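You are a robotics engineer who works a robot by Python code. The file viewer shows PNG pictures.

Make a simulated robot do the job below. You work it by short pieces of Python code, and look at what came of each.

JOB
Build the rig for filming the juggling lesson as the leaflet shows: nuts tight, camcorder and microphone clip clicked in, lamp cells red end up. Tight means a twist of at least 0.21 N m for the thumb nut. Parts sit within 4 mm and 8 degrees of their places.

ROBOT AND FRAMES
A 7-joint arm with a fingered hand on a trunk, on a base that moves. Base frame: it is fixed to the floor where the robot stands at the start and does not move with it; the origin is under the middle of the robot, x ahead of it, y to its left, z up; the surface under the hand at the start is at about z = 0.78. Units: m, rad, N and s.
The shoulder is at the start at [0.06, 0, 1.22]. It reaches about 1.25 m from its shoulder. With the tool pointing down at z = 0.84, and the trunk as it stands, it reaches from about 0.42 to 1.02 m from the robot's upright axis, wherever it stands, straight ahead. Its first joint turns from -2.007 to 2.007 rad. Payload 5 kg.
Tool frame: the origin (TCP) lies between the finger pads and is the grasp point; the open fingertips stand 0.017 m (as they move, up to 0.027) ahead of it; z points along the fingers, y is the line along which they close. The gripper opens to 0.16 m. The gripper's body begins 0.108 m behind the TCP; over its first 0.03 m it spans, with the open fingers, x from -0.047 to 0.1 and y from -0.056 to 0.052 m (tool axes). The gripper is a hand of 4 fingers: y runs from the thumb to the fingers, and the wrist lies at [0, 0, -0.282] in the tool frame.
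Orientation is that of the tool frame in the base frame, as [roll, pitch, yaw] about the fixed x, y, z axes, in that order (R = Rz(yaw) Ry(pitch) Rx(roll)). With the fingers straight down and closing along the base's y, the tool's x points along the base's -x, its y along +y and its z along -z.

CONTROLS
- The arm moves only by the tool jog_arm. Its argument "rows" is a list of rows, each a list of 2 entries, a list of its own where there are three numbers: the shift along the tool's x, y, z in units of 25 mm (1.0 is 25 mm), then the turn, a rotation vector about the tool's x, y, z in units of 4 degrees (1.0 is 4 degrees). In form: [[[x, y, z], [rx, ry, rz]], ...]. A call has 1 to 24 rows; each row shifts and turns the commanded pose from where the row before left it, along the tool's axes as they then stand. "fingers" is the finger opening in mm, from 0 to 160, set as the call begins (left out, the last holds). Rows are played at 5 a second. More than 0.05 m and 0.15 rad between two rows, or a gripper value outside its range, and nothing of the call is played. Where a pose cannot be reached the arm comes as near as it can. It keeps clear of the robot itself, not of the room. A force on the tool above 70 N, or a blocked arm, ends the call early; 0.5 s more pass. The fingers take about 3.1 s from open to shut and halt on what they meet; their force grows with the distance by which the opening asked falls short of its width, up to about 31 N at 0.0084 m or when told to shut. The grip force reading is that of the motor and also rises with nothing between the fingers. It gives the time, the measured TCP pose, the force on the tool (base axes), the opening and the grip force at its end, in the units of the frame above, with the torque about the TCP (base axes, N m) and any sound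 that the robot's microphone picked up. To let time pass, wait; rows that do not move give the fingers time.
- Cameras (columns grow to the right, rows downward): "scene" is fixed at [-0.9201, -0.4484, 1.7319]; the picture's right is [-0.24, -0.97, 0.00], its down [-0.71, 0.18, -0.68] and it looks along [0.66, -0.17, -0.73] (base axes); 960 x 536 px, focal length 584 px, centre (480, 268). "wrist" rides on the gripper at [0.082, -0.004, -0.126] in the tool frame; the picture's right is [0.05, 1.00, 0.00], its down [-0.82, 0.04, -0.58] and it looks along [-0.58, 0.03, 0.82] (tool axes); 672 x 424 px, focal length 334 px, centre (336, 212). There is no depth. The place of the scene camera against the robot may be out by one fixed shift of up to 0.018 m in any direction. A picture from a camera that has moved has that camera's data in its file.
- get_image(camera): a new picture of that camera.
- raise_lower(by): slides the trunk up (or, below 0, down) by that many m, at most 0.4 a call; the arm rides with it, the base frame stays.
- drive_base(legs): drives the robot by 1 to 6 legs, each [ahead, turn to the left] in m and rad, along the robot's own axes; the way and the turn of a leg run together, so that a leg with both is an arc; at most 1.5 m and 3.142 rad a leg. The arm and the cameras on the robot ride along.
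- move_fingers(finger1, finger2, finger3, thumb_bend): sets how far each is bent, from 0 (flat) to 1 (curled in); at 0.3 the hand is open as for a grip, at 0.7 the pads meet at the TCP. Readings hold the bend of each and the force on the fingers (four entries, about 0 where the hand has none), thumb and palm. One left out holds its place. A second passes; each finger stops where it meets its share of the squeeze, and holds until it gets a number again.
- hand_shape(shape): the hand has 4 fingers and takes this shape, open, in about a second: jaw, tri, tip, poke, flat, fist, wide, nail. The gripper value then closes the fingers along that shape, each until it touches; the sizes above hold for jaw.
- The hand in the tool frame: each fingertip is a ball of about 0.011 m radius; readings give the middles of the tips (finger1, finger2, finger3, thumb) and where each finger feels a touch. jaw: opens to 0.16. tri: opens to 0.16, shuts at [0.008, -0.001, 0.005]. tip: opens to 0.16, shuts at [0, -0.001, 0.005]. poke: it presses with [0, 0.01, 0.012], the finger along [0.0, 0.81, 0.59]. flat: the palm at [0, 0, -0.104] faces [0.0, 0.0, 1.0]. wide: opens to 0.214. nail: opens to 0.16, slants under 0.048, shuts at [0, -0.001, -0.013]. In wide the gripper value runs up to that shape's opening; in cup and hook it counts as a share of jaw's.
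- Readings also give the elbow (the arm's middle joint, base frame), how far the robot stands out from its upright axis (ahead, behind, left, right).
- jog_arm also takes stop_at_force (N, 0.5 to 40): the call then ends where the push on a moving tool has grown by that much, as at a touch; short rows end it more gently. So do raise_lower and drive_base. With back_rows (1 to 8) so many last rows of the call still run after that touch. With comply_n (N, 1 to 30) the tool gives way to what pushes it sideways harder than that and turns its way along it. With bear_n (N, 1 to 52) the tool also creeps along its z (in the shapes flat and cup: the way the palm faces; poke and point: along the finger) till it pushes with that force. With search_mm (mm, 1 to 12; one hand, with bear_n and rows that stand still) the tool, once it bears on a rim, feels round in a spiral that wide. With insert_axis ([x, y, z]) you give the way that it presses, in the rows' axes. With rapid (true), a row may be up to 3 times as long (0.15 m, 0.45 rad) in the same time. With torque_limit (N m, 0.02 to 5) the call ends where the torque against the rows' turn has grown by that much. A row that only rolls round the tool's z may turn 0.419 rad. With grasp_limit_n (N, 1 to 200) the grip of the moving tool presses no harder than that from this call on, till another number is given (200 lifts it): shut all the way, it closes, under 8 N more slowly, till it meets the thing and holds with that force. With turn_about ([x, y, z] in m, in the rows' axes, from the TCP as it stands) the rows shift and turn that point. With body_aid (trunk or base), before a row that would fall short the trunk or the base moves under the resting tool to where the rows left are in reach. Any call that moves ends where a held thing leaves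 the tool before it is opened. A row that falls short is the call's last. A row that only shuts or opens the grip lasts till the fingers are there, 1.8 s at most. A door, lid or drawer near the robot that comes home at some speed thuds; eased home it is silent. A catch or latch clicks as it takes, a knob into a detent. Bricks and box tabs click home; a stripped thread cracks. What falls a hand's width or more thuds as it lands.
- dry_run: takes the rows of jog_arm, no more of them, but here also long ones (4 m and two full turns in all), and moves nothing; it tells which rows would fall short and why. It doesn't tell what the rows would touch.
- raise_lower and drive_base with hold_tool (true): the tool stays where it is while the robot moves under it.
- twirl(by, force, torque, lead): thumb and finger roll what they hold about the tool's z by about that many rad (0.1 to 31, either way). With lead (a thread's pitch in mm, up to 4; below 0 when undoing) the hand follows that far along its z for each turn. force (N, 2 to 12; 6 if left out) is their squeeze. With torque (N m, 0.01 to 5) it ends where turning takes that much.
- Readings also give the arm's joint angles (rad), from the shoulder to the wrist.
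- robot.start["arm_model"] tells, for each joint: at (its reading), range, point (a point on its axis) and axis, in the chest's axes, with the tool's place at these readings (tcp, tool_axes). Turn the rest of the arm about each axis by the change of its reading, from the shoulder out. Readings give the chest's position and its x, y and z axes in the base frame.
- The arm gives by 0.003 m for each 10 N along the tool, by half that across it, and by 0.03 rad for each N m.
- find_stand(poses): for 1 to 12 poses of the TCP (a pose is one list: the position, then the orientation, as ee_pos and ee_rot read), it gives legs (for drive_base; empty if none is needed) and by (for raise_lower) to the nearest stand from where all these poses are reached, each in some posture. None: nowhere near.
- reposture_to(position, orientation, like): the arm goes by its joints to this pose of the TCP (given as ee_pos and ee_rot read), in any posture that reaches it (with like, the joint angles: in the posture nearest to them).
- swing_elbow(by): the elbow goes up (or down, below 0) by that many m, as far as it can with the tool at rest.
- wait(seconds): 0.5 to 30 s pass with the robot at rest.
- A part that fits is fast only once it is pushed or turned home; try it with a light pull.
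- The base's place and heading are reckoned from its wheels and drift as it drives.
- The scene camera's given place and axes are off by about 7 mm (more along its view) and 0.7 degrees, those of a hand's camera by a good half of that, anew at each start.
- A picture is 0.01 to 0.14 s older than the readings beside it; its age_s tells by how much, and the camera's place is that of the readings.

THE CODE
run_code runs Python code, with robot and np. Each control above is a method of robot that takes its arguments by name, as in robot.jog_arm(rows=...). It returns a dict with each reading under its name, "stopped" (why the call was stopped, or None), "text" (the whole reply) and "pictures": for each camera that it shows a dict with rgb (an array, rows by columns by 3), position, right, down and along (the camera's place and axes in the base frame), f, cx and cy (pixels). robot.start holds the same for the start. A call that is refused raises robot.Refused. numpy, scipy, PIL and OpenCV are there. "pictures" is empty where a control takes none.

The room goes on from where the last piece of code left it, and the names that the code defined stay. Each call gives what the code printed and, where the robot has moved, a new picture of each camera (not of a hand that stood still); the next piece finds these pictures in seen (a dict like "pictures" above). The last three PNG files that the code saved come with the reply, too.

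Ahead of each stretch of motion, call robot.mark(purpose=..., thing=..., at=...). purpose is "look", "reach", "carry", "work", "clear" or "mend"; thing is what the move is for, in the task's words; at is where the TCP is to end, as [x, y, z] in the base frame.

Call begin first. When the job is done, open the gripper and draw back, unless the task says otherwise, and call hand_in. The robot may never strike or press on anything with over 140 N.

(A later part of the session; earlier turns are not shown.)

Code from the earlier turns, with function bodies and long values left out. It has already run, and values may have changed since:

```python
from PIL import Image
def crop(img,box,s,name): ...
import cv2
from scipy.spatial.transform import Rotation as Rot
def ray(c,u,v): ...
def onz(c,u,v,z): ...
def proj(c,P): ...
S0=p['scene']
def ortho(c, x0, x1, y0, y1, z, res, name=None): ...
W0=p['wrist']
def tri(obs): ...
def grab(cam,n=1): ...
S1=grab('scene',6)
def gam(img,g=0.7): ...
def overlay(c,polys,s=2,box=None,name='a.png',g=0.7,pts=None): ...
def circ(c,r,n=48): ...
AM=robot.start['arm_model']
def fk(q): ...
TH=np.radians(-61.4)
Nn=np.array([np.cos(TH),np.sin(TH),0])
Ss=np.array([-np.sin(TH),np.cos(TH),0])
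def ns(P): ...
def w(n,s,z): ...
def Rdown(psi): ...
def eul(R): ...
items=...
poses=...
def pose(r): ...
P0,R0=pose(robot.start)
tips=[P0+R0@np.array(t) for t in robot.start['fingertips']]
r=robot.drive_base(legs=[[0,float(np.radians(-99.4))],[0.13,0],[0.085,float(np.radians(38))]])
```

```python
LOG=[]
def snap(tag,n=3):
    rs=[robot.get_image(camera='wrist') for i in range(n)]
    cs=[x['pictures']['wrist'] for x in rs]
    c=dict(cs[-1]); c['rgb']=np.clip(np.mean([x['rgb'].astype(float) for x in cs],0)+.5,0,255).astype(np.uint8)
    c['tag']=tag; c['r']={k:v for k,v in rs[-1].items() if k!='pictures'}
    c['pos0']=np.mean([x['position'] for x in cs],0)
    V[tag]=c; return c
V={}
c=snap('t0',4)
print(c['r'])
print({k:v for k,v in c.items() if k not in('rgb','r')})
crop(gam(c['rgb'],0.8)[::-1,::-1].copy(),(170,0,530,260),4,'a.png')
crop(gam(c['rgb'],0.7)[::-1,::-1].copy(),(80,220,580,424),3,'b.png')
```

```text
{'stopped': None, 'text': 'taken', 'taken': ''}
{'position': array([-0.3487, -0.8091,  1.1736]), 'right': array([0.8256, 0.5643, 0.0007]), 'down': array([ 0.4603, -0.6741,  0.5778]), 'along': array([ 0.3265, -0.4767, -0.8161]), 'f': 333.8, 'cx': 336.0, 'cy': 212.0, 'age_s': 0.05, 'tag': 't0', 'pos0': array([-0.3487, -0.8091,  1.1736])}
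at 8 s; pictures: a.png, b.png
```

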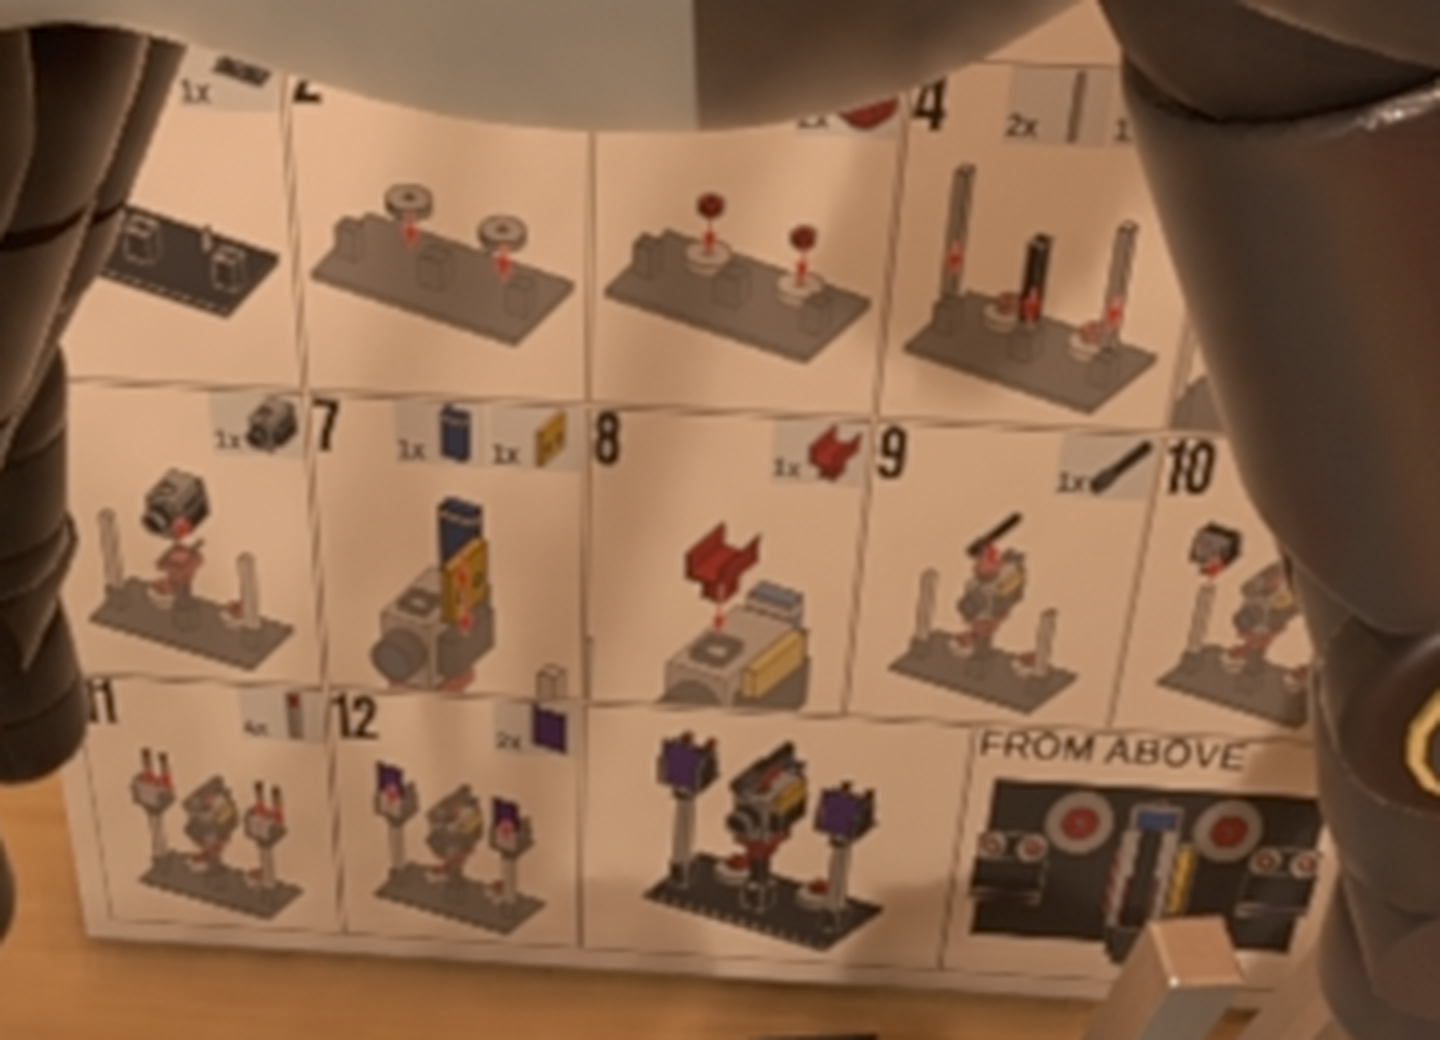

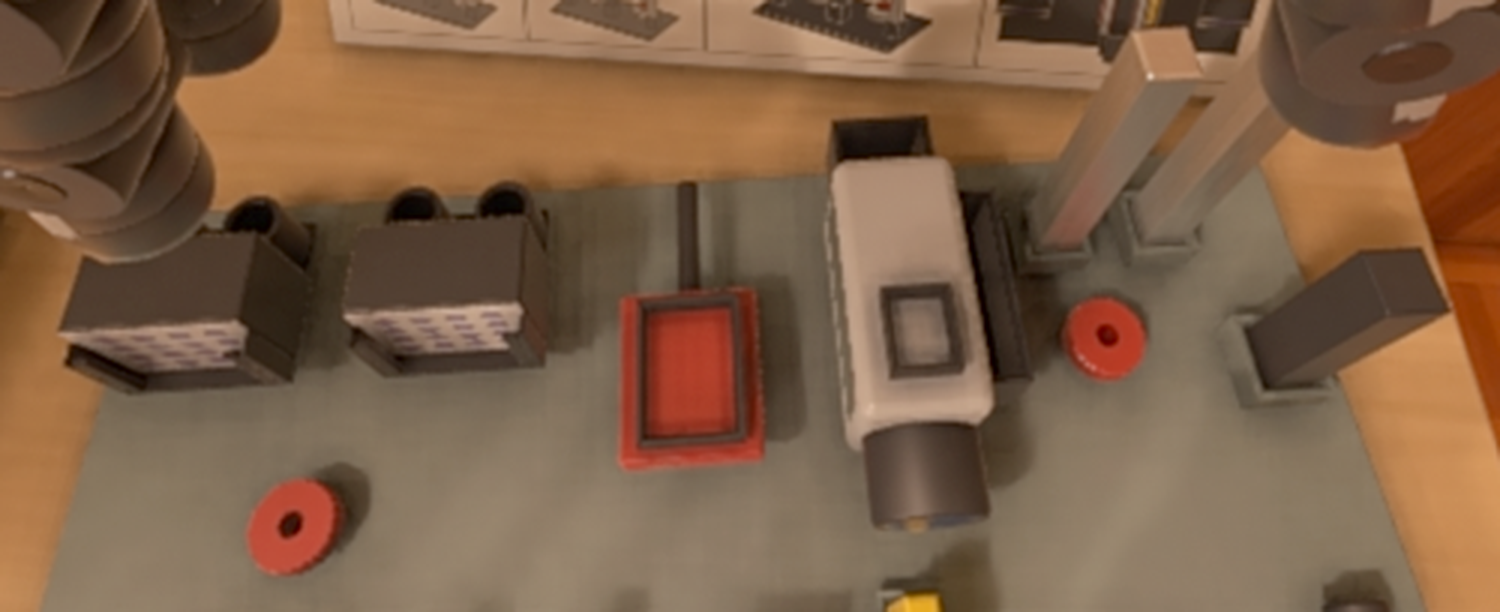

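```python
from scipy.spatial.transform import Slerp
ST=dict(r=r)
CMD=[*pose(r)]
def D(psi_deg,tilt=0):  # tool down, camera looking at psi (deg) from the table's normal
    return Rdown(TH+np.radians(psi_deg))@Rot.from_euler('y',tilt,degrees=True).as_matrix()
def psi_of(R): 
    f=-R[:,0]; return (np.degrees(np.arctan2(f[1],f[0])-TH)+180)%360-180
def torows(poses,start=None):
    P,R=start or CMD; rows=[]
    for P2,R2 in poses:
        rows.append([[float(x) for x in R.T@(P2-P)/0.025],[float(x) for x in Rot.from_matrix(R.T@R2).as_rotvec()/np.radians(4)]]); P,R=P2,R2
    return rows
def curve(pts,rad=0.05):
    pts=[np.array(a,float) for a in pts]; out=[pts[0]]
    rads=rad if hasattr(rad,'__len__') else [rad]*len(pts)
    for i in range(1,len(pts)-1):
        a,b,c=pts[i-1:i+2]; la,lc=np.linalg.norm(a-b),np.linalg.norm(c-b)
        if min(la,lc)<1e-6: out.append(b); continue
        r0=rads[i-1]
        A=b+(a-b)/la*min(r0,la*(.5 if i>1 else 1)); C=b+(c-b)/lc*min(r0,lc*(.5 if i<len(pts)-2 else 1))
        for t in np.linspace(0,1,15): out.append((1-t)**2*A+2*t*(1-t)*b+t*t*C)
    out.append(pts[-1]); out=np.array(out)
    s=np.r_[0,np.cumsum(np.linalg.norm(np.diff(out,axis=0),axis=1))]
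    return out,s
def plan(vias,R1=None,step=0.045,rstep=0.13,rad=0.05,turn=(0,1),start=None,n=None,ease=(2.5,2.5)):
    P0,R0=start or CMD
    R1=R0 if R1 is None else R1
    C,s=curve([P0]+list(vias),rad); L=s[-1]
    rv=Rot.from_matrix(R0.T@R1).as_rotvec()
    for N in range(n or 1,200):
        k=np.arange(N)+.5
        v=np.minimum(1,np.minimum((k+.25)/max(ease[0],1e-3),(N-k+.25)/max(ease[1],1e-3))); u=np.cumsum(v)/v.sum()
        f=np.clip((u-turn[0])/(turn[1]-turn[0]),0,1)
        if np.diff(np.r_[0,u]).max()*L<=step and np.diff(np.r_[0,f]).max()*np.linalg.norm(rv)<=rstep: break
    return [(np.array([np.interp(a*L,s,C[:,j]) for j in range(3)]),R0@Rot.from_rotvec(rv*b).as_matrix()) for a,b in zip(u,f)]
def brief(r):
    P,R=pose(r)
    tl=Rot.from_matrix(CMD[1].T@R).as_rotvec()
    print('t%.1f nsz'%r['time_s'],ns(P),'psi %.1f'%psi_of(R),'err mm',np.round((ns(P)-ns(CMD[0]))*1e3,1),'rot mrad',np.round(tl*1e3,1),'F',np.round(ns(np.array(r['contact_force'])),1),'T',np.round(ns(np.array(r['wrist_torque'])),2),'gap',r['finger_gap'],'grip',r['grip_force'],'ff',r['finger forces'],'| stop:',r['stopped'])
    known=('time_s','ee_pos','ee_rot','contact_force','wrist_torque','finger_gap','grip_force','shape','bend','finger forces','fingertips','joint angles','elbow','trunk travel','robot x','stands out','chest')
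    for l in r['text'].split('\n'):
        if not l.startswith(known): print('   >',l)
def run(poses,quiet=False,**kw):
    for i in range(0,len(poses),24):
        ch=poses[i:i+24]
        r=robot.jog_arm(rows=torows(ch),**kw); ST['r']=r; LOG.append((ch[-1],{k:v for k,v in r.items() if k!='pictures'}))
        CMD[:]=ch[-1]
        if not quiet or r['stopped']: brief(r)
        if r['stopped']:
            CMD[:]=pose(r); break
    return r
def dry(poses,start=None):
    r=robot.dry_run(rows=torows(poses,start)); print(r['text'])
print(ns(CMD[0]),psi_of(CMD[1]),ns(np.array(r['chest position'])))
dry([(w(.45,-.69,.93),D(0)),(w(.45,-.69,.8),D(0)),(w(.41,-.52,.9),D(0)),(w(.41,-.52,.8),D(0)),(w(.63,-.9,1.0),D(0)),(w(.63,-.9,.85),D(0)),(w(.69,-.86,1.0),D(0)),(w(.7,-.5,1.05),D(0)),(w(.76,-.1,1.05),D(0)),(w(.68,.3,1.05),D(0)),(w(.35,.6,1.0),D(0)),(w(.37,.68,.8),D(0)),(w(.32,.77,.85),D(0)),(w(.32,.77,1.1),D(0)),(w(.32,.77,1.05),D(-90)),(w(.32,.52,1.05),D(-90))])
```

```text
[ 0.6242 -0.6841  1.0474] 2.809756788221449 [ 0.1838 -0.0954  1.2196]
every row is in reach
fingertips at the last pose, as now bent (base frame): [[0.68, -0.099, 1.045], [0.654, -0.113, 1.045], [0.627, -0.128, 1.045], [0.567, 0.047, 1.047]]
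at 8 s; pictures: scene, wrist
```

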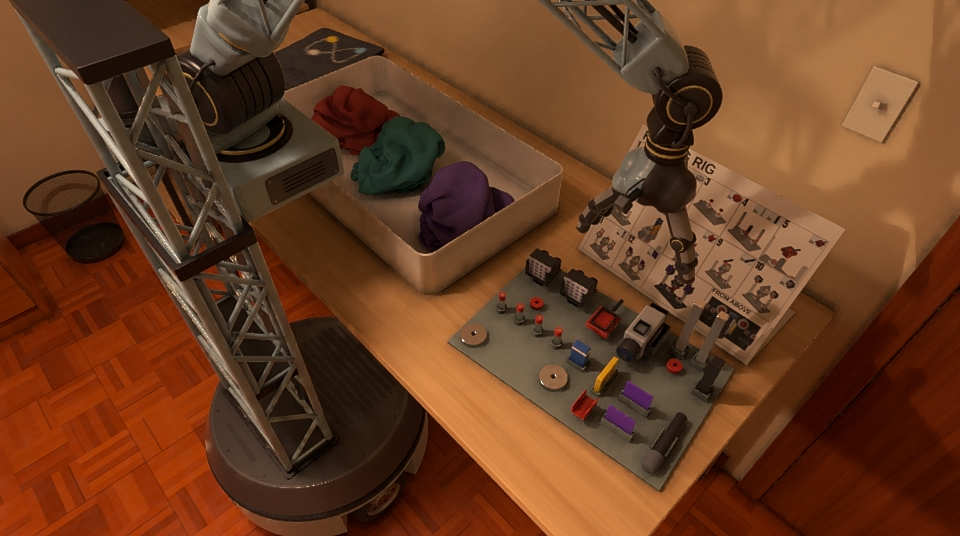

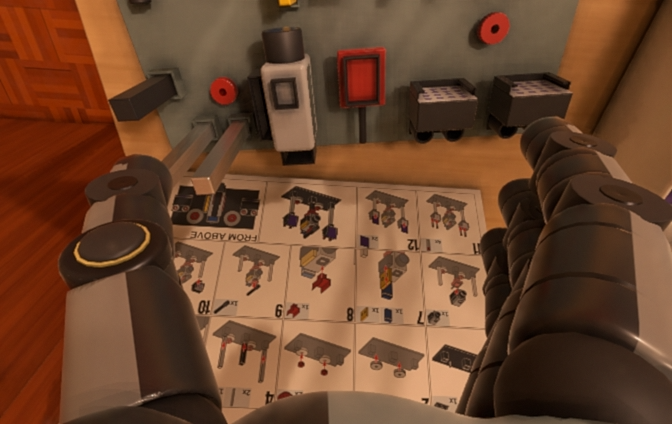

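```python
def mark(purpose,thing,P): robot.mark(purpose=purpose,thing=thing,at=[round(float(x),4) for x in P])
def show(c,box=None,s=2,name='a.png',g=0.75,polys=(),pts=(),grid=0):
    # wrist pictures turned upright; box and grid are in upright pixels
    H,W=c['rgb'].shape[:2]; box=box or (0,0,W,H)
    im=np.array(Image.fromarray(gam(c['rgb'],g)[::-1,::-1].copy()).crop(box).resize((int((box[2]-box[0])*s),int((box[3]-box[1])*s)),Image.BICUBIC))
    cols=[(0,255,0),(0,255,255),(255,0,255),(255,255,0),(80,160,255),(255,255,255)]
    f=lambda P:(np.array([W-1,H-1])-proj(c,np.array(P))+0.5-np.array(box[:2]))*s-0.5
    for i,P in enumerate(polys): cv2.polylines(im,[np.round(f(P)*16).astype(np.int32)],False,cols[i%6],1,cv2.LINE_AA,4)
    for P in pts: cv2.drawMarker(im,tuple(int(x) for x in np.round(f(P))),(0,255,0),cv2.MARKER_CROSS,11,1,cv2.LINE_AA)
    if grid:
        for x in range(-(-box[0]//grid)*grid,box[2],grid):
            X=int((x+.5-box[0])*s); cv2.line(im,(X,0),(X,8),(255,255,255),1); cv2.putText(im,str(x),(X-12,20),0,.4,(255,255,255),1)
        for y in range(-(-box[1]//grid)*grid,box[3],grid):
            Y=int((y+.5-box[1])*s); cv2.line(im,(0,Y),(8,Y),(255,255,255),1); cv2.putText(im,str(y),(10,Y+4),0,.4,(255,255,255),1)
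    if name: Image.fromarray(im).save(name)
    return im
T=w(.445,-.69,.96)
mark('reach','first weight',T)
r=run(plan([T],D(8)))
c=snap('t1'); show(c,s=2.2)
```

```text
t9.3 nsz [ 0.4458 -0.6914  0.9594] psi 7.6 err mm [ 0.8 -1.4 -0.6] rot mrad [ 0.6 -4.   6.6] F [ 0.2 -0.9  0.5] T [0.01 0.02 0.03] gap 0.1603 grip 0.1 ff [0.0, 0.0, 0.0, 0.0, 0.1, 0.1] | stop: None
   > joints allow a turn about the tool's z of: [6.283, -0.698]
at 9 s; pictures: scene, wrist, a.png
```

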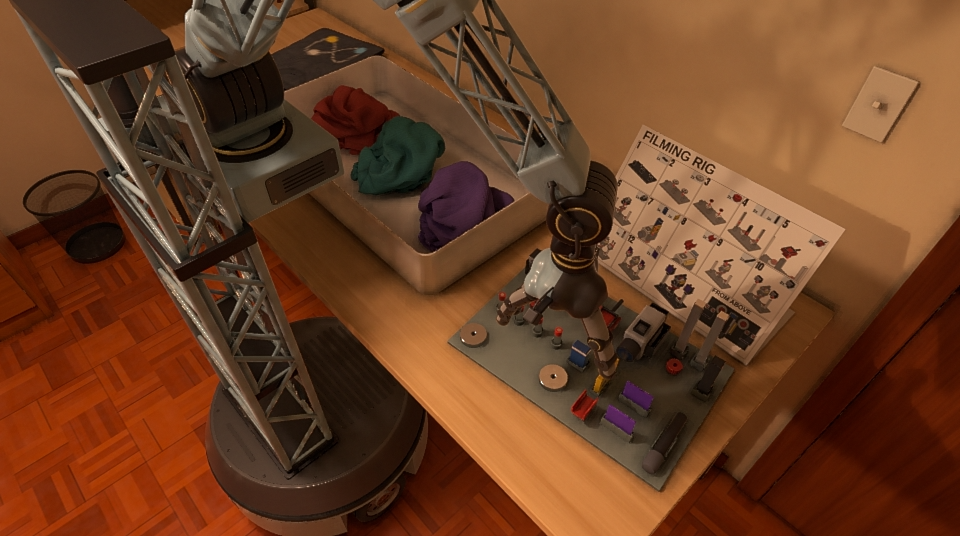

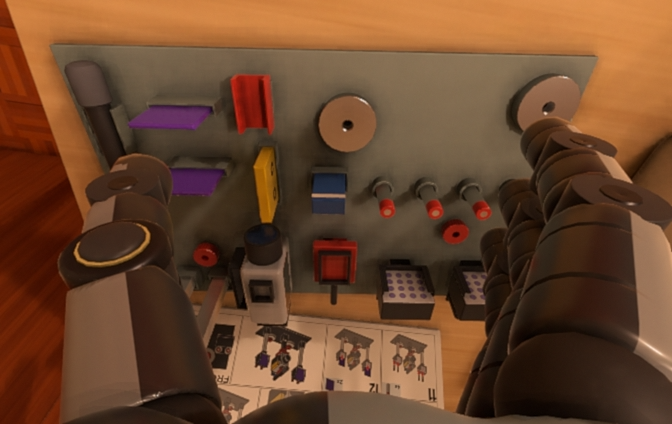

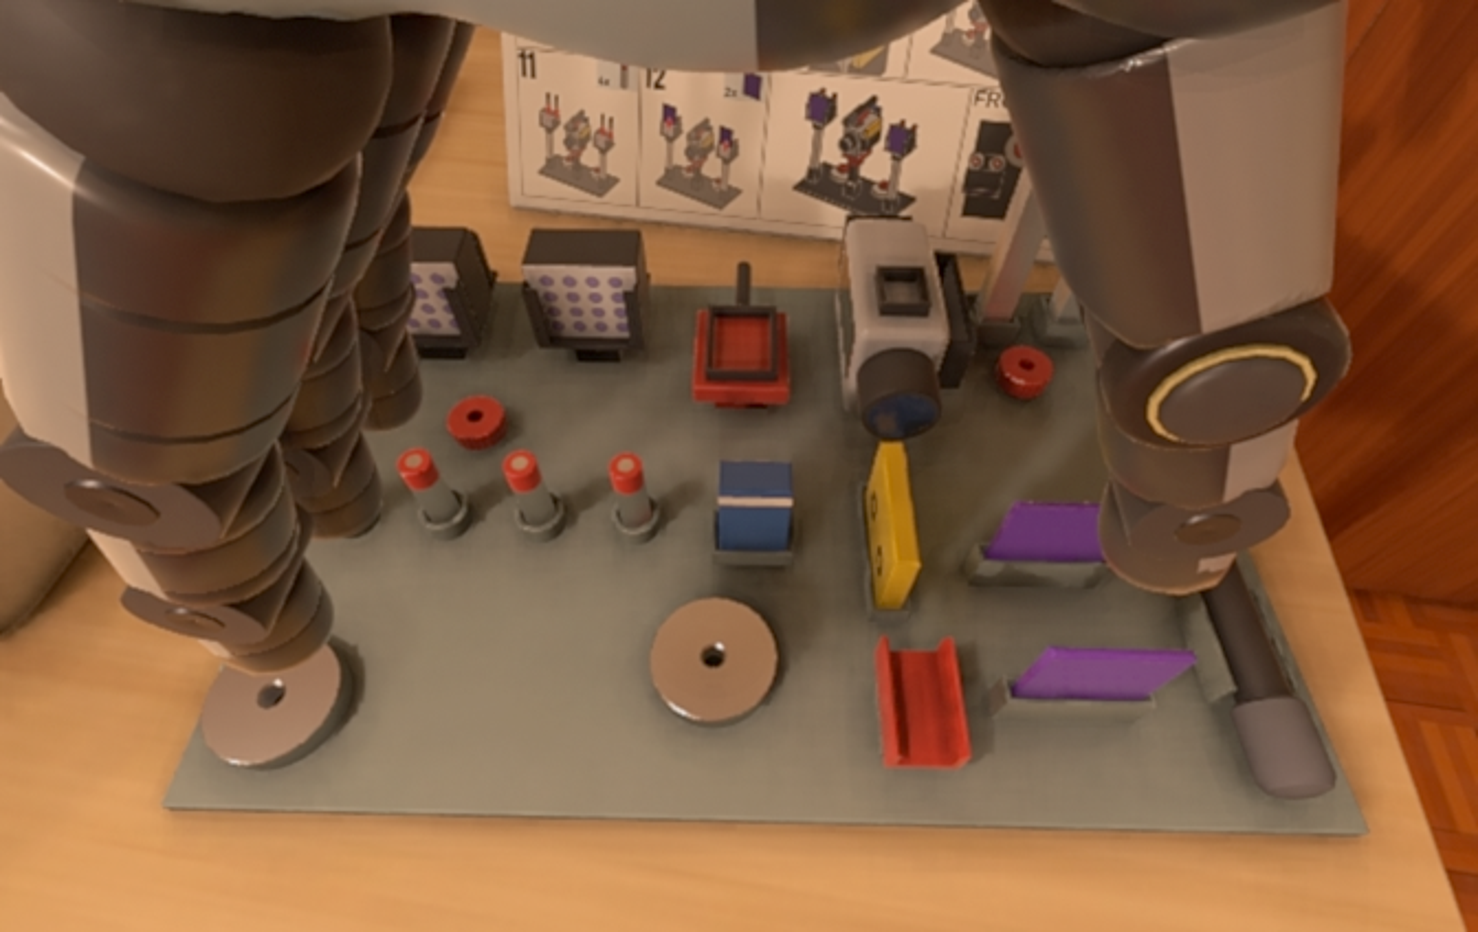

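```python
from scipy.optimize import least_squares
from scipy import ndimage as ndi
CAL=np.zeros(8)  # camera-frame rotation (3), shift (3), focal scale, k1 (unused)
def cal(c,x=None,dv=None):
    x=CAL if x is None else x
    M=np.stack([c['right'],c['down'],c['along']],1); U,_,Vt=np.linalg.svd(M); M=U@Vt
    dv=c.get('dv',np.zeros(6)) if dv is None else dv
    M2=M@Rot.from_rotvec(x[:3]+dv[:3]).as_matrix()
    d=dict(c); d.update(position=np.array(c['position'])+M@(x[3:6]+dv[3:]),right=M2[:,0],down=M2[:,1],along=M2[:,2],f=c['f']*(1+x[6]),cx=c['cx']-.5,cy=c['cy']-.5)
    return d
def C(tag): return cal(V[tag])
def up(u,v): return 671-u,423-v
def T3(*obs):
    P,e=tri([(C(t),*up(u,v)) for t,u,v in obs]); return ns(P),e
def Z(t,u,v,z): return ns(onz(C(t),*up(u,v),z))
def gray(c): return cv2.cvtColor(gam(c['rgb'],.7),cv2.COLOR_RGB2GRAY)
print(T3(('t0',80+290/3,220+524/3),('t1',475/2.2,417/2.2)))
print(T3(('t0',80+1107/3,220+335/3),('t1',1026/2.2,366/2.2)))
print(T3(('t0',80+335/3,220+43/3),('t1',511/2.2,207/2.2)))
print(T3(('t0',80+687/3,220+185/3),('t1',743/2.2,265/2.2)))
for z in (.78,.785): print([Z('t1',u/2.2,v/2.2,z) for u,v in [(166,805),(1367,829)]])
show(C('t1'),(270,190,450,360),6,grid=20)
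show(C('t1'),(70,160,250,360),5,name='b.png',grid=20)
```

```text
(array([ 0.5708, -0.5313,  0.7953]), [array([-0.6,  0.1]), array([0.5, 0.1])])
(array([ 0.6612, -0.8088,  0.7927]), [array([-0.3, -0. ]), array([ 0.3, -0. ])])
(array([ 0.7644, -0.4712,  0.7766]), [array([-0.9, -0.1]), array([0.8, 0.2])])
(array([ 0.6989, -0.6464,  0.8058]), [array([-0.1, -0. ]), array([0.1, 0. ])])
[array([ 0.3788, -0.4808,  0.78  ]), array([ 0.4553, -0.9308,  0.78  ])]
[array([ 0.3786, -0.4845,  0.785 ]), array([ 0.4538, -0.9271,  0.785 ])]
at 9 s; pictures: a.png, b.png
```

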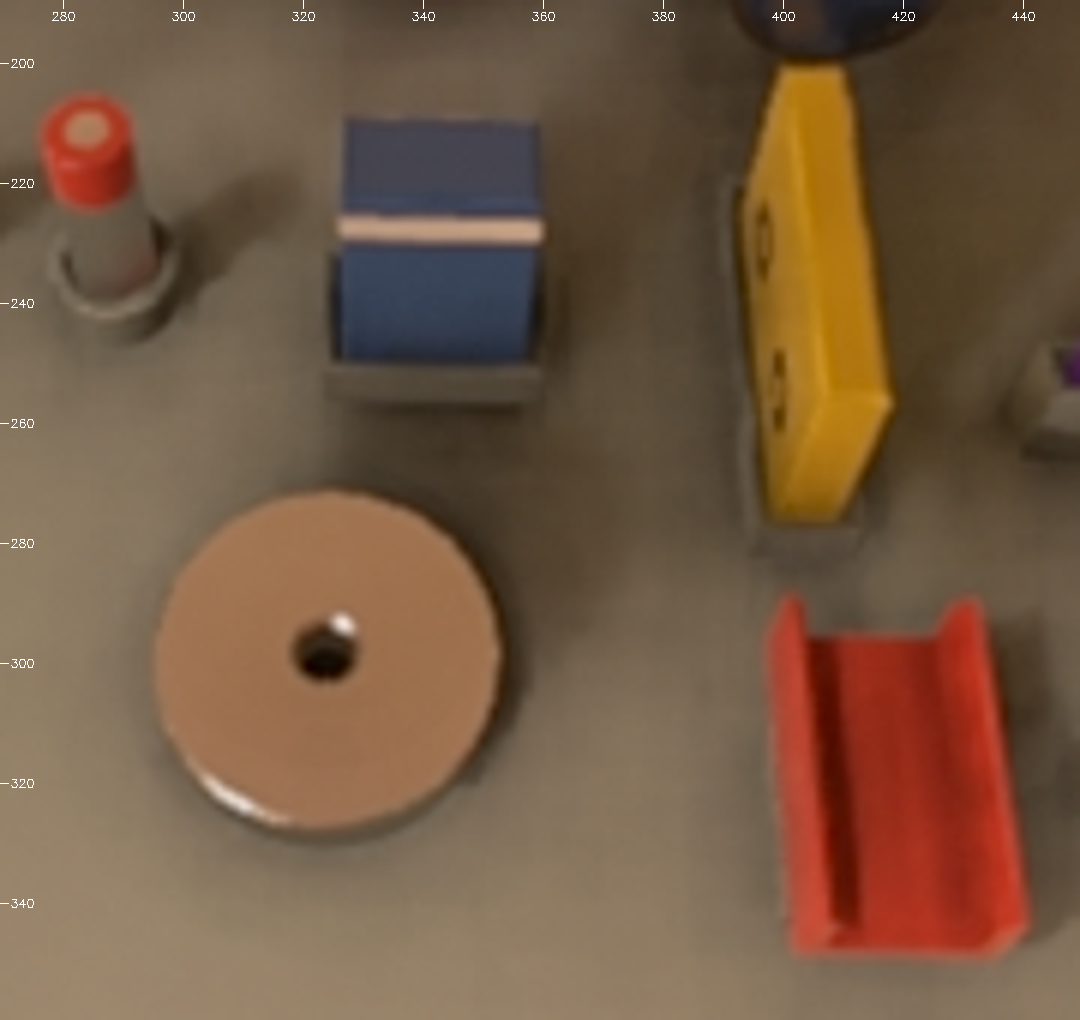

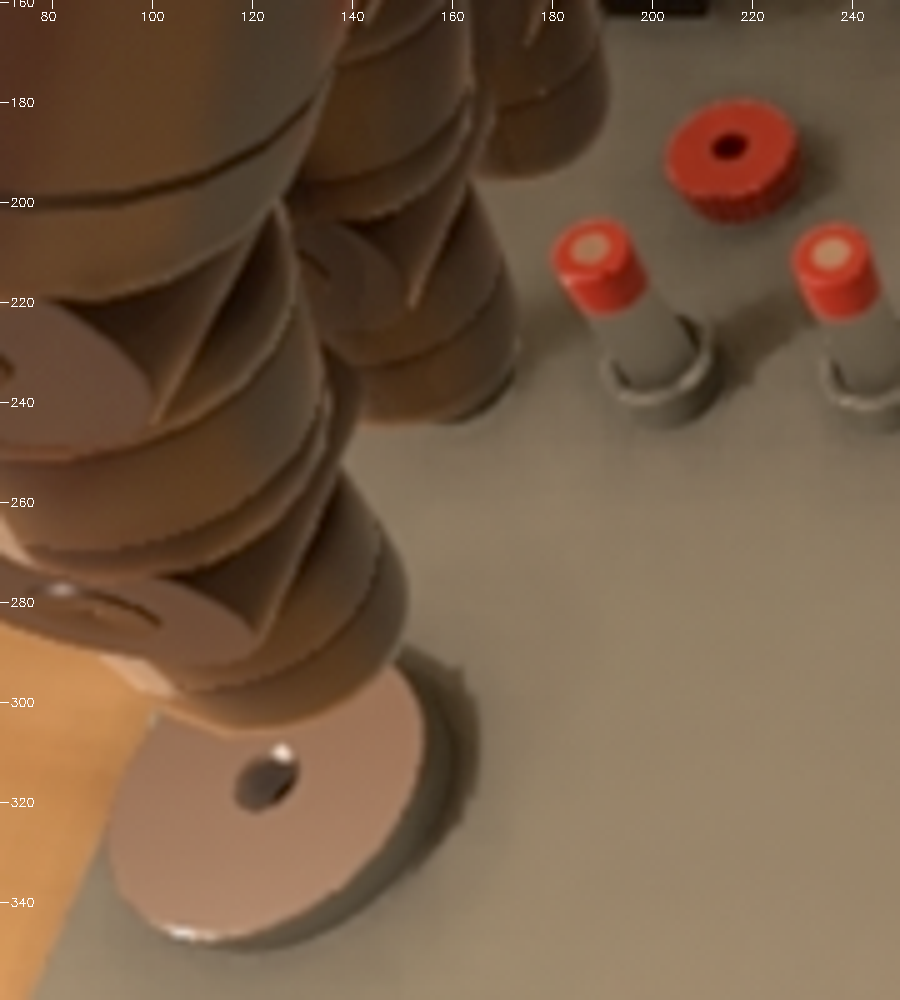

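```python
BW=np.stack([Nn,Ss,[0,0,1.]],1)
def W3(A): return np.asarray(A,float)@BW.T
def arc(c,r,a0=0,a1=360,n=None):
    t=np.radians(np.linspace(a0,a1,n or max(5,int(abs(a1-a0)/8)))); return np.stack([c[0]+r*np.cos(t),c[1]+r*np.sin(t),np.full_like(t,c[2])],1)
def seg(a,b,n=12,m=0.1): return np.array(a,float)+np.linspace(m,1-m,n)[:,None]*(np.array(b,float)-np.array(a,float))
def edges(c,poly,k=3.0):
    img=c.setdefault('_f',None)
    if img is None: img=c['_f']=(255*(c['rgb']/255.)**.7).astype(np.float32)
    uv=proj(c,W3(poly)); t=np.gradient(uv,axis=0); t/=np.linalg.norm(t,axis=1)[:,None]+1e-9; nn=np.stack([-t[:,1],t[:,0]],1)
    d=np.arange(-k-1,k+1.01,.1); pr=0
    for o in (-.7,0,.7):
        Q=uv[:,None]+nn[:,None]*d[None,:,None]+t[:,None]*o
        pr=pr+np.stack([ndi.map_coordinates(img[...,j],[Q[...,1],Q[...,0]],order=1,mode='nearest') for j in range(3)],-1)/3
    g=np.linalg.norm(ndi.gaussian_filter1d(pr,6,axis=1,order=1,mode='nearest'),axis=2)*10
    g2=g*(np.abs(d)<=k)*np.exp(-.5*(d/(1.5*k))**2); i=g2.argmax(1); gm=g[np.arange(len(i)),i]
    ok=(np.abs(d[i])<k-.05)&(gm>3)&(uv[:,0]>2)&(uv[:,0]<c['rgb'].shape[1]-3)&(uv[:,1]>2)&(uv[:,1]<c['rgb'].shape[0]-3)
    return uv+nn*d[i][:,None],nn,ok*np.minimum(1,gm/10)
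def fit(model,x0,tags,ks=(3,2,1.5),prior=None,verbose=True):
    x=np.array(x0,float); cams={t:C(t) for t in tags}; x0=x.copy()
    pw=1/np.array(prior if prior is not None else [1e3]*len(x),float)
    for k in ks:
        E={t:[edges(cams[t],P,k) for P in model(x,t)] for t in tags}
        def res(x): return np.concatenate([((proj(cams[t],W3(P))-e[0])*e[1]).sum(1)*e[2] for t in tags for P,e in zip(model(x,t),E[t])]+[(x-x0)*pw*.3])
        s=least_squares(res,x,loss='soft_l1',f_scale=.3,x_scale='jac'); x=s.x
    if verbose:
        try: sd=np.sqrt(np.diag(np.linalg.inv(s.jac.T@s.jac)))*.4
        except Exception: sd=x*0
        print('fit',np.round(x,4),'sd',np.round(sd,4),'rms %.2f'%np.sqrt(np.mean(s.fun**2)))
    return x
def sh(tag,box=None,s=2,name='a.png',polys=(),pts=(),grid=0,g=.7):
    c=C(tag)
    if box is not None and len(box)==2: # centre (nsz) and half size in px
        uv=np.array([671,423])-proj(c,W3(box[0])); h=box[1]; hx,hy=h if hasattr(h,'__len__') else (h,h)
        box=(int(uv[0]-hx),int(uv[1]-hy),int(uv[0]+hx),int(uv[1]+hy))
    return show(c,box,s,name,g,[W3(P) for P in polys],[W3(P) for P in pts],grid)
def side(ims,name='a.png'):
    h=max(i.shape[0] for i in ims); Image.fromarray(np.hstack([np.pad(i,((0,h-i.shape[0]),(0,4),(0,0))) for i in ims])).save(name)
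d2=Z('t1',323.5,298,.792); d1=Z('t1',123,316,.792); print(d2,d1)
x2=fit(lambda x,t:[arc([x[0],x[1],.792],x[2])],[d2[0],d2[1],.026],['t1'])
m=lambda x,t:[arc([x[0],x[1],.792],x[2],-240,-50),arc([x[0],x[1],x[3]],x[2],-160,-70)]
x1=fit(m,[d1[0],d1[1],.026,.782],['t1'])
side([sh('t1',([*x2[:2],.792],45),5,None,[arc([*x2[:2],.792],x2[2]),arc([*x2[:2],x1[3]],x2[2],120,240),arc([*x2[:2],.792],.0048)]),sh('t1',([*x1[:2],.792],45),5,None,m(x1,0))])
```

```text
[ 0.4713 -0.6756  0.792 ] [ 0.4225 -0.5053  0.792 ]
fit [ 0.4712 -0.676   0.0262] sd [0.0001 0.0001 0.0001] rms 0.21
fit [ 0.423  -0.505   0.0265  0.7792] sd [0.0003 0.0003 0.0002 0.0011] rms 0.61
at 9 s; pictures: a.png
```

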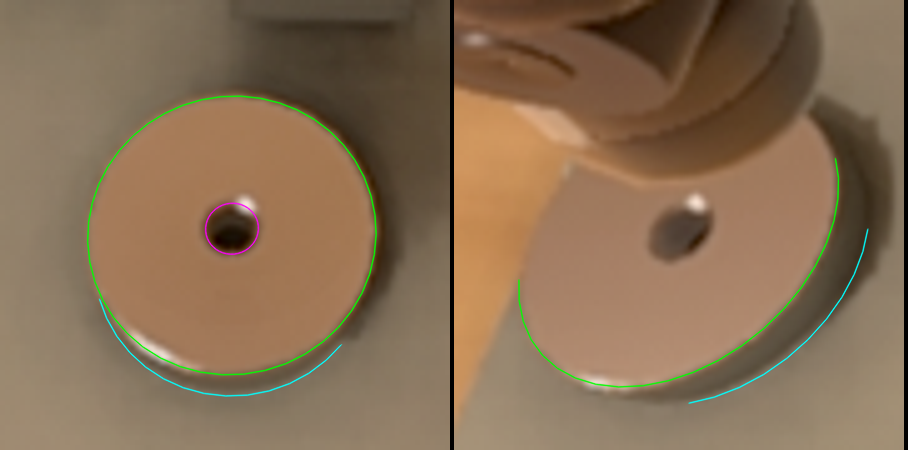

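```python
def omap(tag,n0,n1,s0,s1,z,res,name='a.png',g=.7,grid=0.02,polys=()):
    c=C(tag); N,S=np.meshgrid(np.arange(n1,n0,-res),np.arange(s1,s0,-res),indexing='ij')
    uv=proj(c,W3(np.stack([N,S,np.full_like(N,z)],-1))).astype(np.float32)
    im=cv2.remap(gam(c['rgb'],g),uv[...,0],uv[...,1],cv2.INTER_CUBIC)
    if grid:
        for a in np.arange(np.ceil(n0/grid)*grid,n1,grid):
            Y=int(round((n1-a)/res)); cv2.putText(im,'%.2f'%a,(0,Y+4),0,.38,(255,255,255),1)
            for b in np.arange(np.ceil(s0/grid)*grid,s1,grid): cv2.drawMarker(im,(int(round((s1-b)/res)),Y),(255,255,255),cv2.MARKER_CROSS,3,1)
        for b in np.arange(np.ceil(s0/grid)*grid,s1,grid): cv2.putText(im,'%.2f'%abs(b),(int((s1-b)/res)-14,10),0,.36,(255,255,255),1)
    cols=[(0,255,0),(0,255,255),(255,0,255),(255,255,0),(80,160,255),(255,255,255)]
    for i,P in enumerate(polys):
        P=np.array(P); cv2.polylines(im,[np.round(np.stack([(s1-P[:,1])/res,(n1-P[:,0])/res],1)*16).astype(np.int32)],False,cols[i%6],1,cv2.LINE_AA,4)
    if name: Image.fromarray(im).save(name)
    return im
omap('t1',.37,.72,-.96,-.46,.783,.00045);
```

```text
at 9 s; pictures: a.png
```

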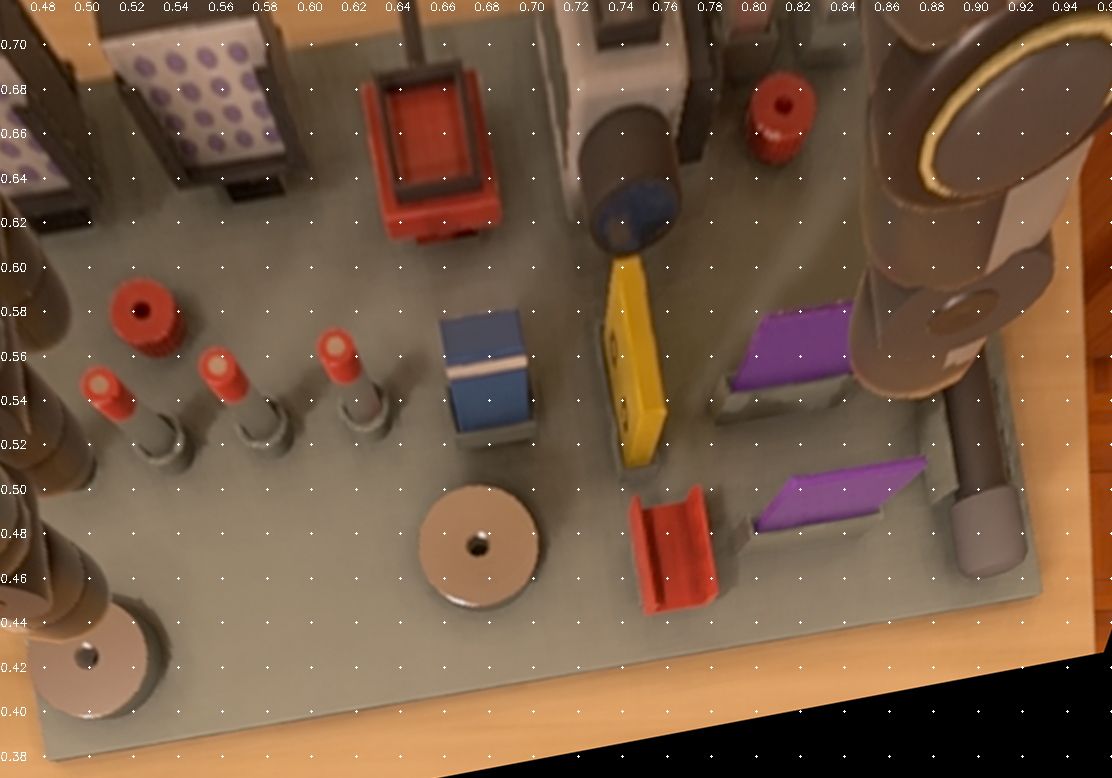

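```python
T=w(.4712,-.676,.845)
mark('reach','first weight',T)
r=run(plan([T],D(10),step=.03,n=7),fingers=68)
print(r['fingertips'],r['bend'])
c=snap('t2'); sh('t2',s=1.8);
```

```text
t11.8 nsz [ 0.4726 -0.6777  0.8453] psi 9.7 err mm [ 1.4 -1.7  0.3] rot mrad [ 0.6 -5.   4.5] F [-0.2  0.3 -0.7] T [ 0.   -0.01  0.  ] gap 0.0685 grip 0.1 ff [0.1, 0.0, 0.0, 0.0, 0.1, 0.0] | stop: None
   > joints allow a turn about the tool's z of: [6.283, -0.873]
[[0.0295, 0.0442, 0.0058], [0.0003, 0.0444, 0.0056], [-0.0299, 0.0433, 0.0056], [0.0003, -0.0472, 0.0042]] [0.53, 0.53, 0.53, 0.53]
at 12 s; pictures: scene, wrist, a.png
```

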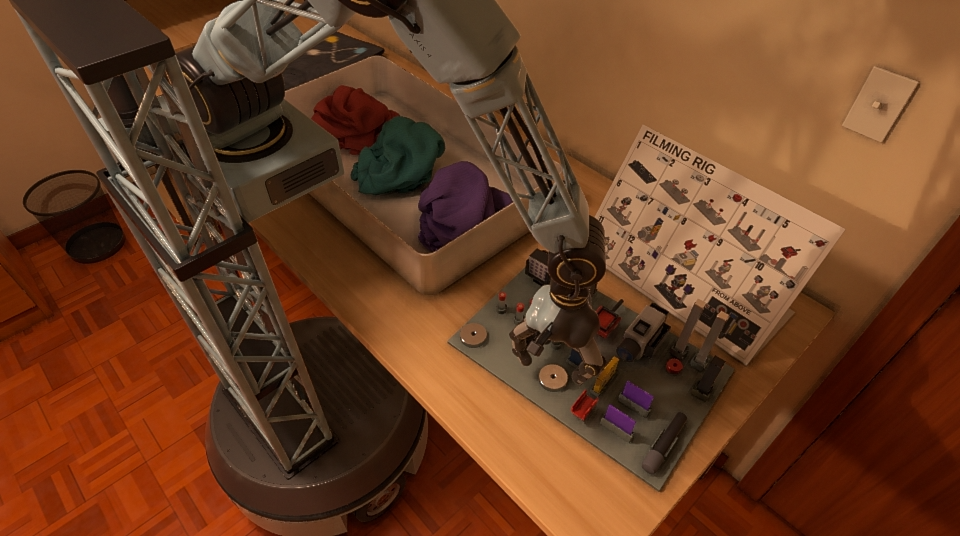

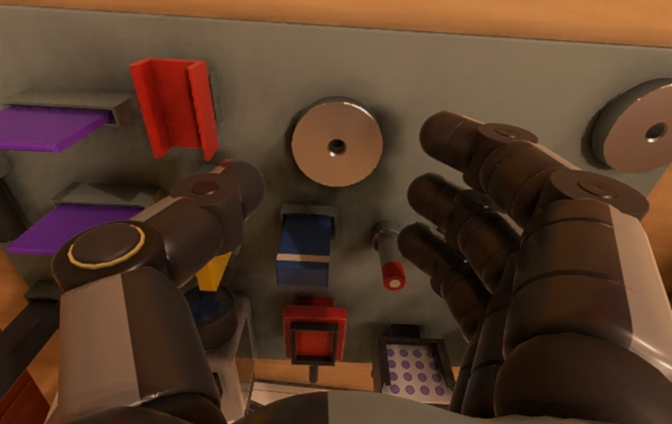

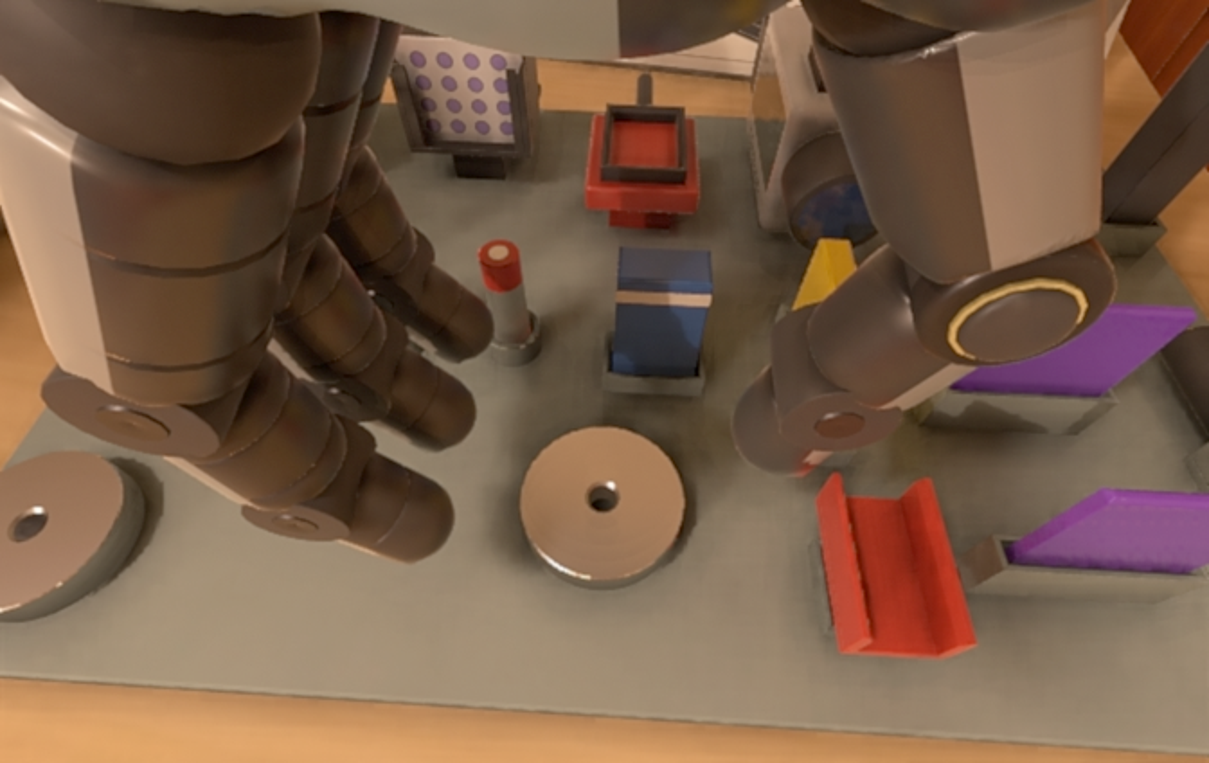

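```python
CAMT=np.array([0.082,-0.004,-0.126])
def rec(c,r):
    c['P'],c['R']=pose(r); c['tips']=np.array(r['fingertips']); return c
def snap(tag,n=3):
    cs=[robot.get_image(camera='wrist')['pictures']['wrist'] for i in range(n)]
    c=dict(cs[-1]); c['rgb']=np.clip(np.mean([x['rgb'].astype(float) for x in cs],0)+.5,0,255).astype(np.uint8); c['tag']=tag
    V[tag]=rec(c,ST['r']); return c
rec(V['t2'],ST['r']); rec(V['t1'],LOG[0][1])
for t in ('t1','t2'):
    c=V[t]; print(c['R'].T@(c['position']-c['P']),c['R'].T@c['right'],c['R'].T@c['along'])
def tool2n(c,A): return (c['P']+np.asarray(A)@c['R'].T)@BW
def n2tool(c,A): return (W3(A)-c['P'])@c['R']
def sphere(c,Pn,rad,a0=0,a1=360):
    P=W3(Pn); d=P-c['position']; L=np.linalg.norm(d); d/=L
    e1=-c['right']-(-c['right']@d)*d; e1/=np.linalg.norm(e1); e2=np.cross(e1,d)
    t=np.radians(np.linspace(a0,a1,max(6,int(abs(a1-a0)/8))))[:,None]
    return (P-d*rad*rad/L+rad*np.sqrt(1-rad*rad/L/L)*(np.cos(t)*e1+np.sin(t)*e2))@BW
c=C('t2')
tp=np.array([[.03,.044,.0057],[0,.044,.0057],[-.03,.044,.0057],[0.0003,-.0472,.0042]])
sh('t2',(160,130,500,330),3.5,polys=[sphere(c,tool2n(c,a),.011) for a in tp]);
def toolx(t,u,v,x):
    c=C(t);o,d=ray(c,*up(u,v));o=c['R'].T@(o-c['P']);d=c['R'].T@d;return o+d*(x-o[0])/d[0]
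print('thumb',toolx('t2',565,178,.015),toolx('t2',466,236,.012),'finger1',toolx('t2',73,235,.043),toolx('t2',164,290,.041))
```

```text
[ 0.0832 -0.0048 -0.1259] [ 0.0536  0.9986 -0.0014] [-0.5754  0.032   0.8172]
[ 0.0816 -0.0034 -0.1254] [0.0543 0.9986 0.0012] [-0.5745  0.0303  0.818 ]
thumb [ 0.015  -0.0659 -0.0526] [ 0.012  -0.0506 -0.0138] finger1 [ 0.043   0.0627 -0.0555] [ 0.041   0.0576 -0.0162]
at 12 s; pictures: a.png
```

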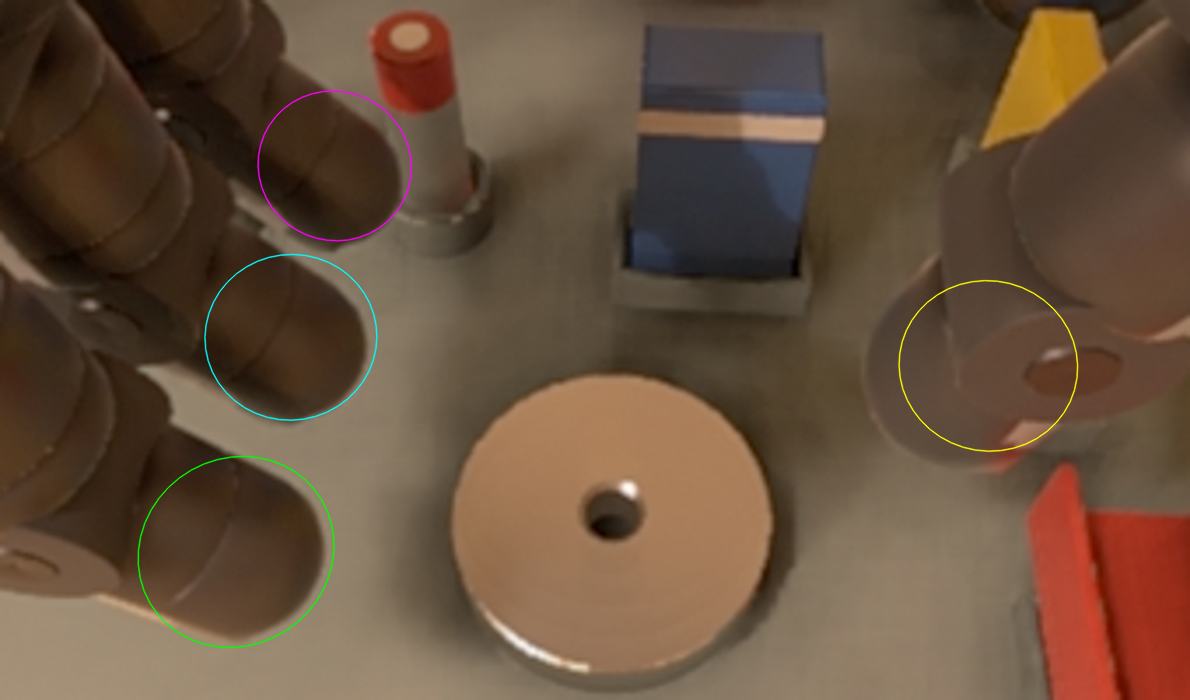

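```python
def TR(P,o=(0.4712,-0.676)):
    a=np.radians(9.65); d=np.array(P[:2])-o; return np.array([d[0]*np.cos(a)+d[1]*np.sin(a),-d[0]*np.sin(a)+d[1]*np.cos(a),P[2]])
x=fit(lambda x,t:[arc(x[:3],x[3])],[.4712,-.676,.792,.026],['t1','t2'])
for nm,o in dict(clipFL=[('t1',401.5,288.5),('t2',465,263.5)],clipFR=[('t1',432,289),('t2',516,265.5)],clipNR=[('t1',441,344),('t2',542,358)],cell=[('t1',283.8,211),('t2',276.5,140)],batL=[('t1',327,209.3),('t2',344.3,137.3)],batR=[('t1',359.5,210),('t2',395,139.5)],casF=[('t1',410,200.5),('t2',472,133)],d1=[('t1',123,316),('t2',16,291)]).items():
    P,e=T3(*o); print(nm,P,TR(P),e)
for t,i in (('t1',0),('t2',1)):
    c=V[t]; Pc=c['position']-LOG[i][0][1]@CAMT; print(ns(Pc)-ns(LOG[i][0][0]),ns(c['P'])-ns(LOG[i][0][0]))
for i in range(3):
    rr=robot.get_image(camera='wrist')['pictures']['wrist']; print(rr['position'],rr['right'])
print(ST['r']['pictures']['wrist']['position'],ST['r']['pictures']['wrist']['right'])
```

```text
fit [ 0.471  -0.6763  0.7922  0.0262] sd [0.0005 0.0001 0.0011 0.0001] rms 0.28
clipFL [ 0.4816 -0.7416  0.818 ] [-0.0008 -0.0664  0.818 ] [array([-0.4, -0.7]), array([0.6, 1.1])]
clipFR [ 0.4859 -0.7667  0.8181] [-0.0007 -0.0919  0.8181] [array([-0.2, -0.5]), array([0.4, 0.8])]
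clipNR [ 0.4428 -0.7743  0.8177] [-0.0445 -0.0922  0.8177] [array([-0. , -0.1]), array([0. , 0.1])]
cell [ 0.5337 -0.6257  0.8296] [0.07   0.0391 0.8296] [array([-0.3,  0.1]), array([ 0.4, -0.1])]
batL [ 0.5387 -0.6665  0.8358] [ 0.0681 -0.002   0.8358] [array([-0.5, -0.1]), array([0.8, 0.1])]
batR [ 0.5428 -0.6959  0.8365] [ 0.0672 -0.0316  0.8365] [array([-0.4, -0.1]), array([0.6, 0.2])]
casF [ 0.5679 -0.7419  0.8293] [ 0.0843 -0.0812  0.8293] [array([-0.5, -0.4]), array([0.8, 0.6])]
d1 [ 0.4224 -0.5058  0.7927] [-0.0196  0.176   0.7927] [array([-0.,  0.]), array([ 0., -0.])]
[-0.0008 -0.0018 -0.001 ] [ 0.0008 -0.0014 -0.0006]
[ 0.001  -0.0007 -0.0007] [ 0.0014 -0.0017  0.0003]
[-0.4224 -0.6769  0.9703] [ 0.7495  0.6621 -0.0021]
[-0.4224 -0.6769  0.9703] [ 0.7495  0.6621 -0.0021]
[-0.4224 -0.6769  0.9703] [ 0.7495  0.6621 -0.0021]
Traceback (most recent call last):
  File "code16", line 11, in <module>
    print(ST['r']['pictures']['wrist']['position'],ST['r']['pictures']['wrist']['right'])
          ~~~~~~~~~~~~~~~~~~~^^^^^^^^^
KeyError: 'wrist'
at 12 s; pictures: none, as the robot has not moved
```

```python
OFF=np.array([.0012,-.0013,-.0002])  # measured minus commanded, n s z
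def tg(n,s,z): return w(*(np.array([n,s,z])-OFF))
def here(): return ns(CMD[0])+OFF
T=tg(.471,-.6768,.795)
mark('reach','first weight',T)
r=run(plan([T],D(20),step=.012,turn=(0,.45),ease=(1,2)),fingers=62,stop_at_force=3)
c=snap('t3'); sh('t3',(100,60,580,340),2.2);
```

```text
t14.2 nsz [ 0.4716 -0.6765  0.8067] psi 20.1 err mm [ 1.8 -1.  11.5] rot mrad [-7.6 -2.  -1. ] F [0.9 0.2 1.3] T [0.06 0.09 0.  ] gap 0.0614 grip 0.0 ff [1.2, 0.6, 0.3, 0.0, 0.0, 0.0] | stop: stopped in row 5: the force on the tool changed by as much as was asked; the commanded pose now lies on the row's line, as far along as the tool got
   > touch: [[0.0319, 0.0417, 0.0197], [0.0027, 0.0411, 0.0201], [-0.0276, 0.0409, 0.0189], -]
   > joints allow a turn about the tool's z of: [6.283, -0.698]
   > stopped in row 5: the force on the tool changed by as much as was asked; the commanded pose now lies on the row's line, as far along as the tool got
at 14 s; pictures: scene, wrist, a.png
```

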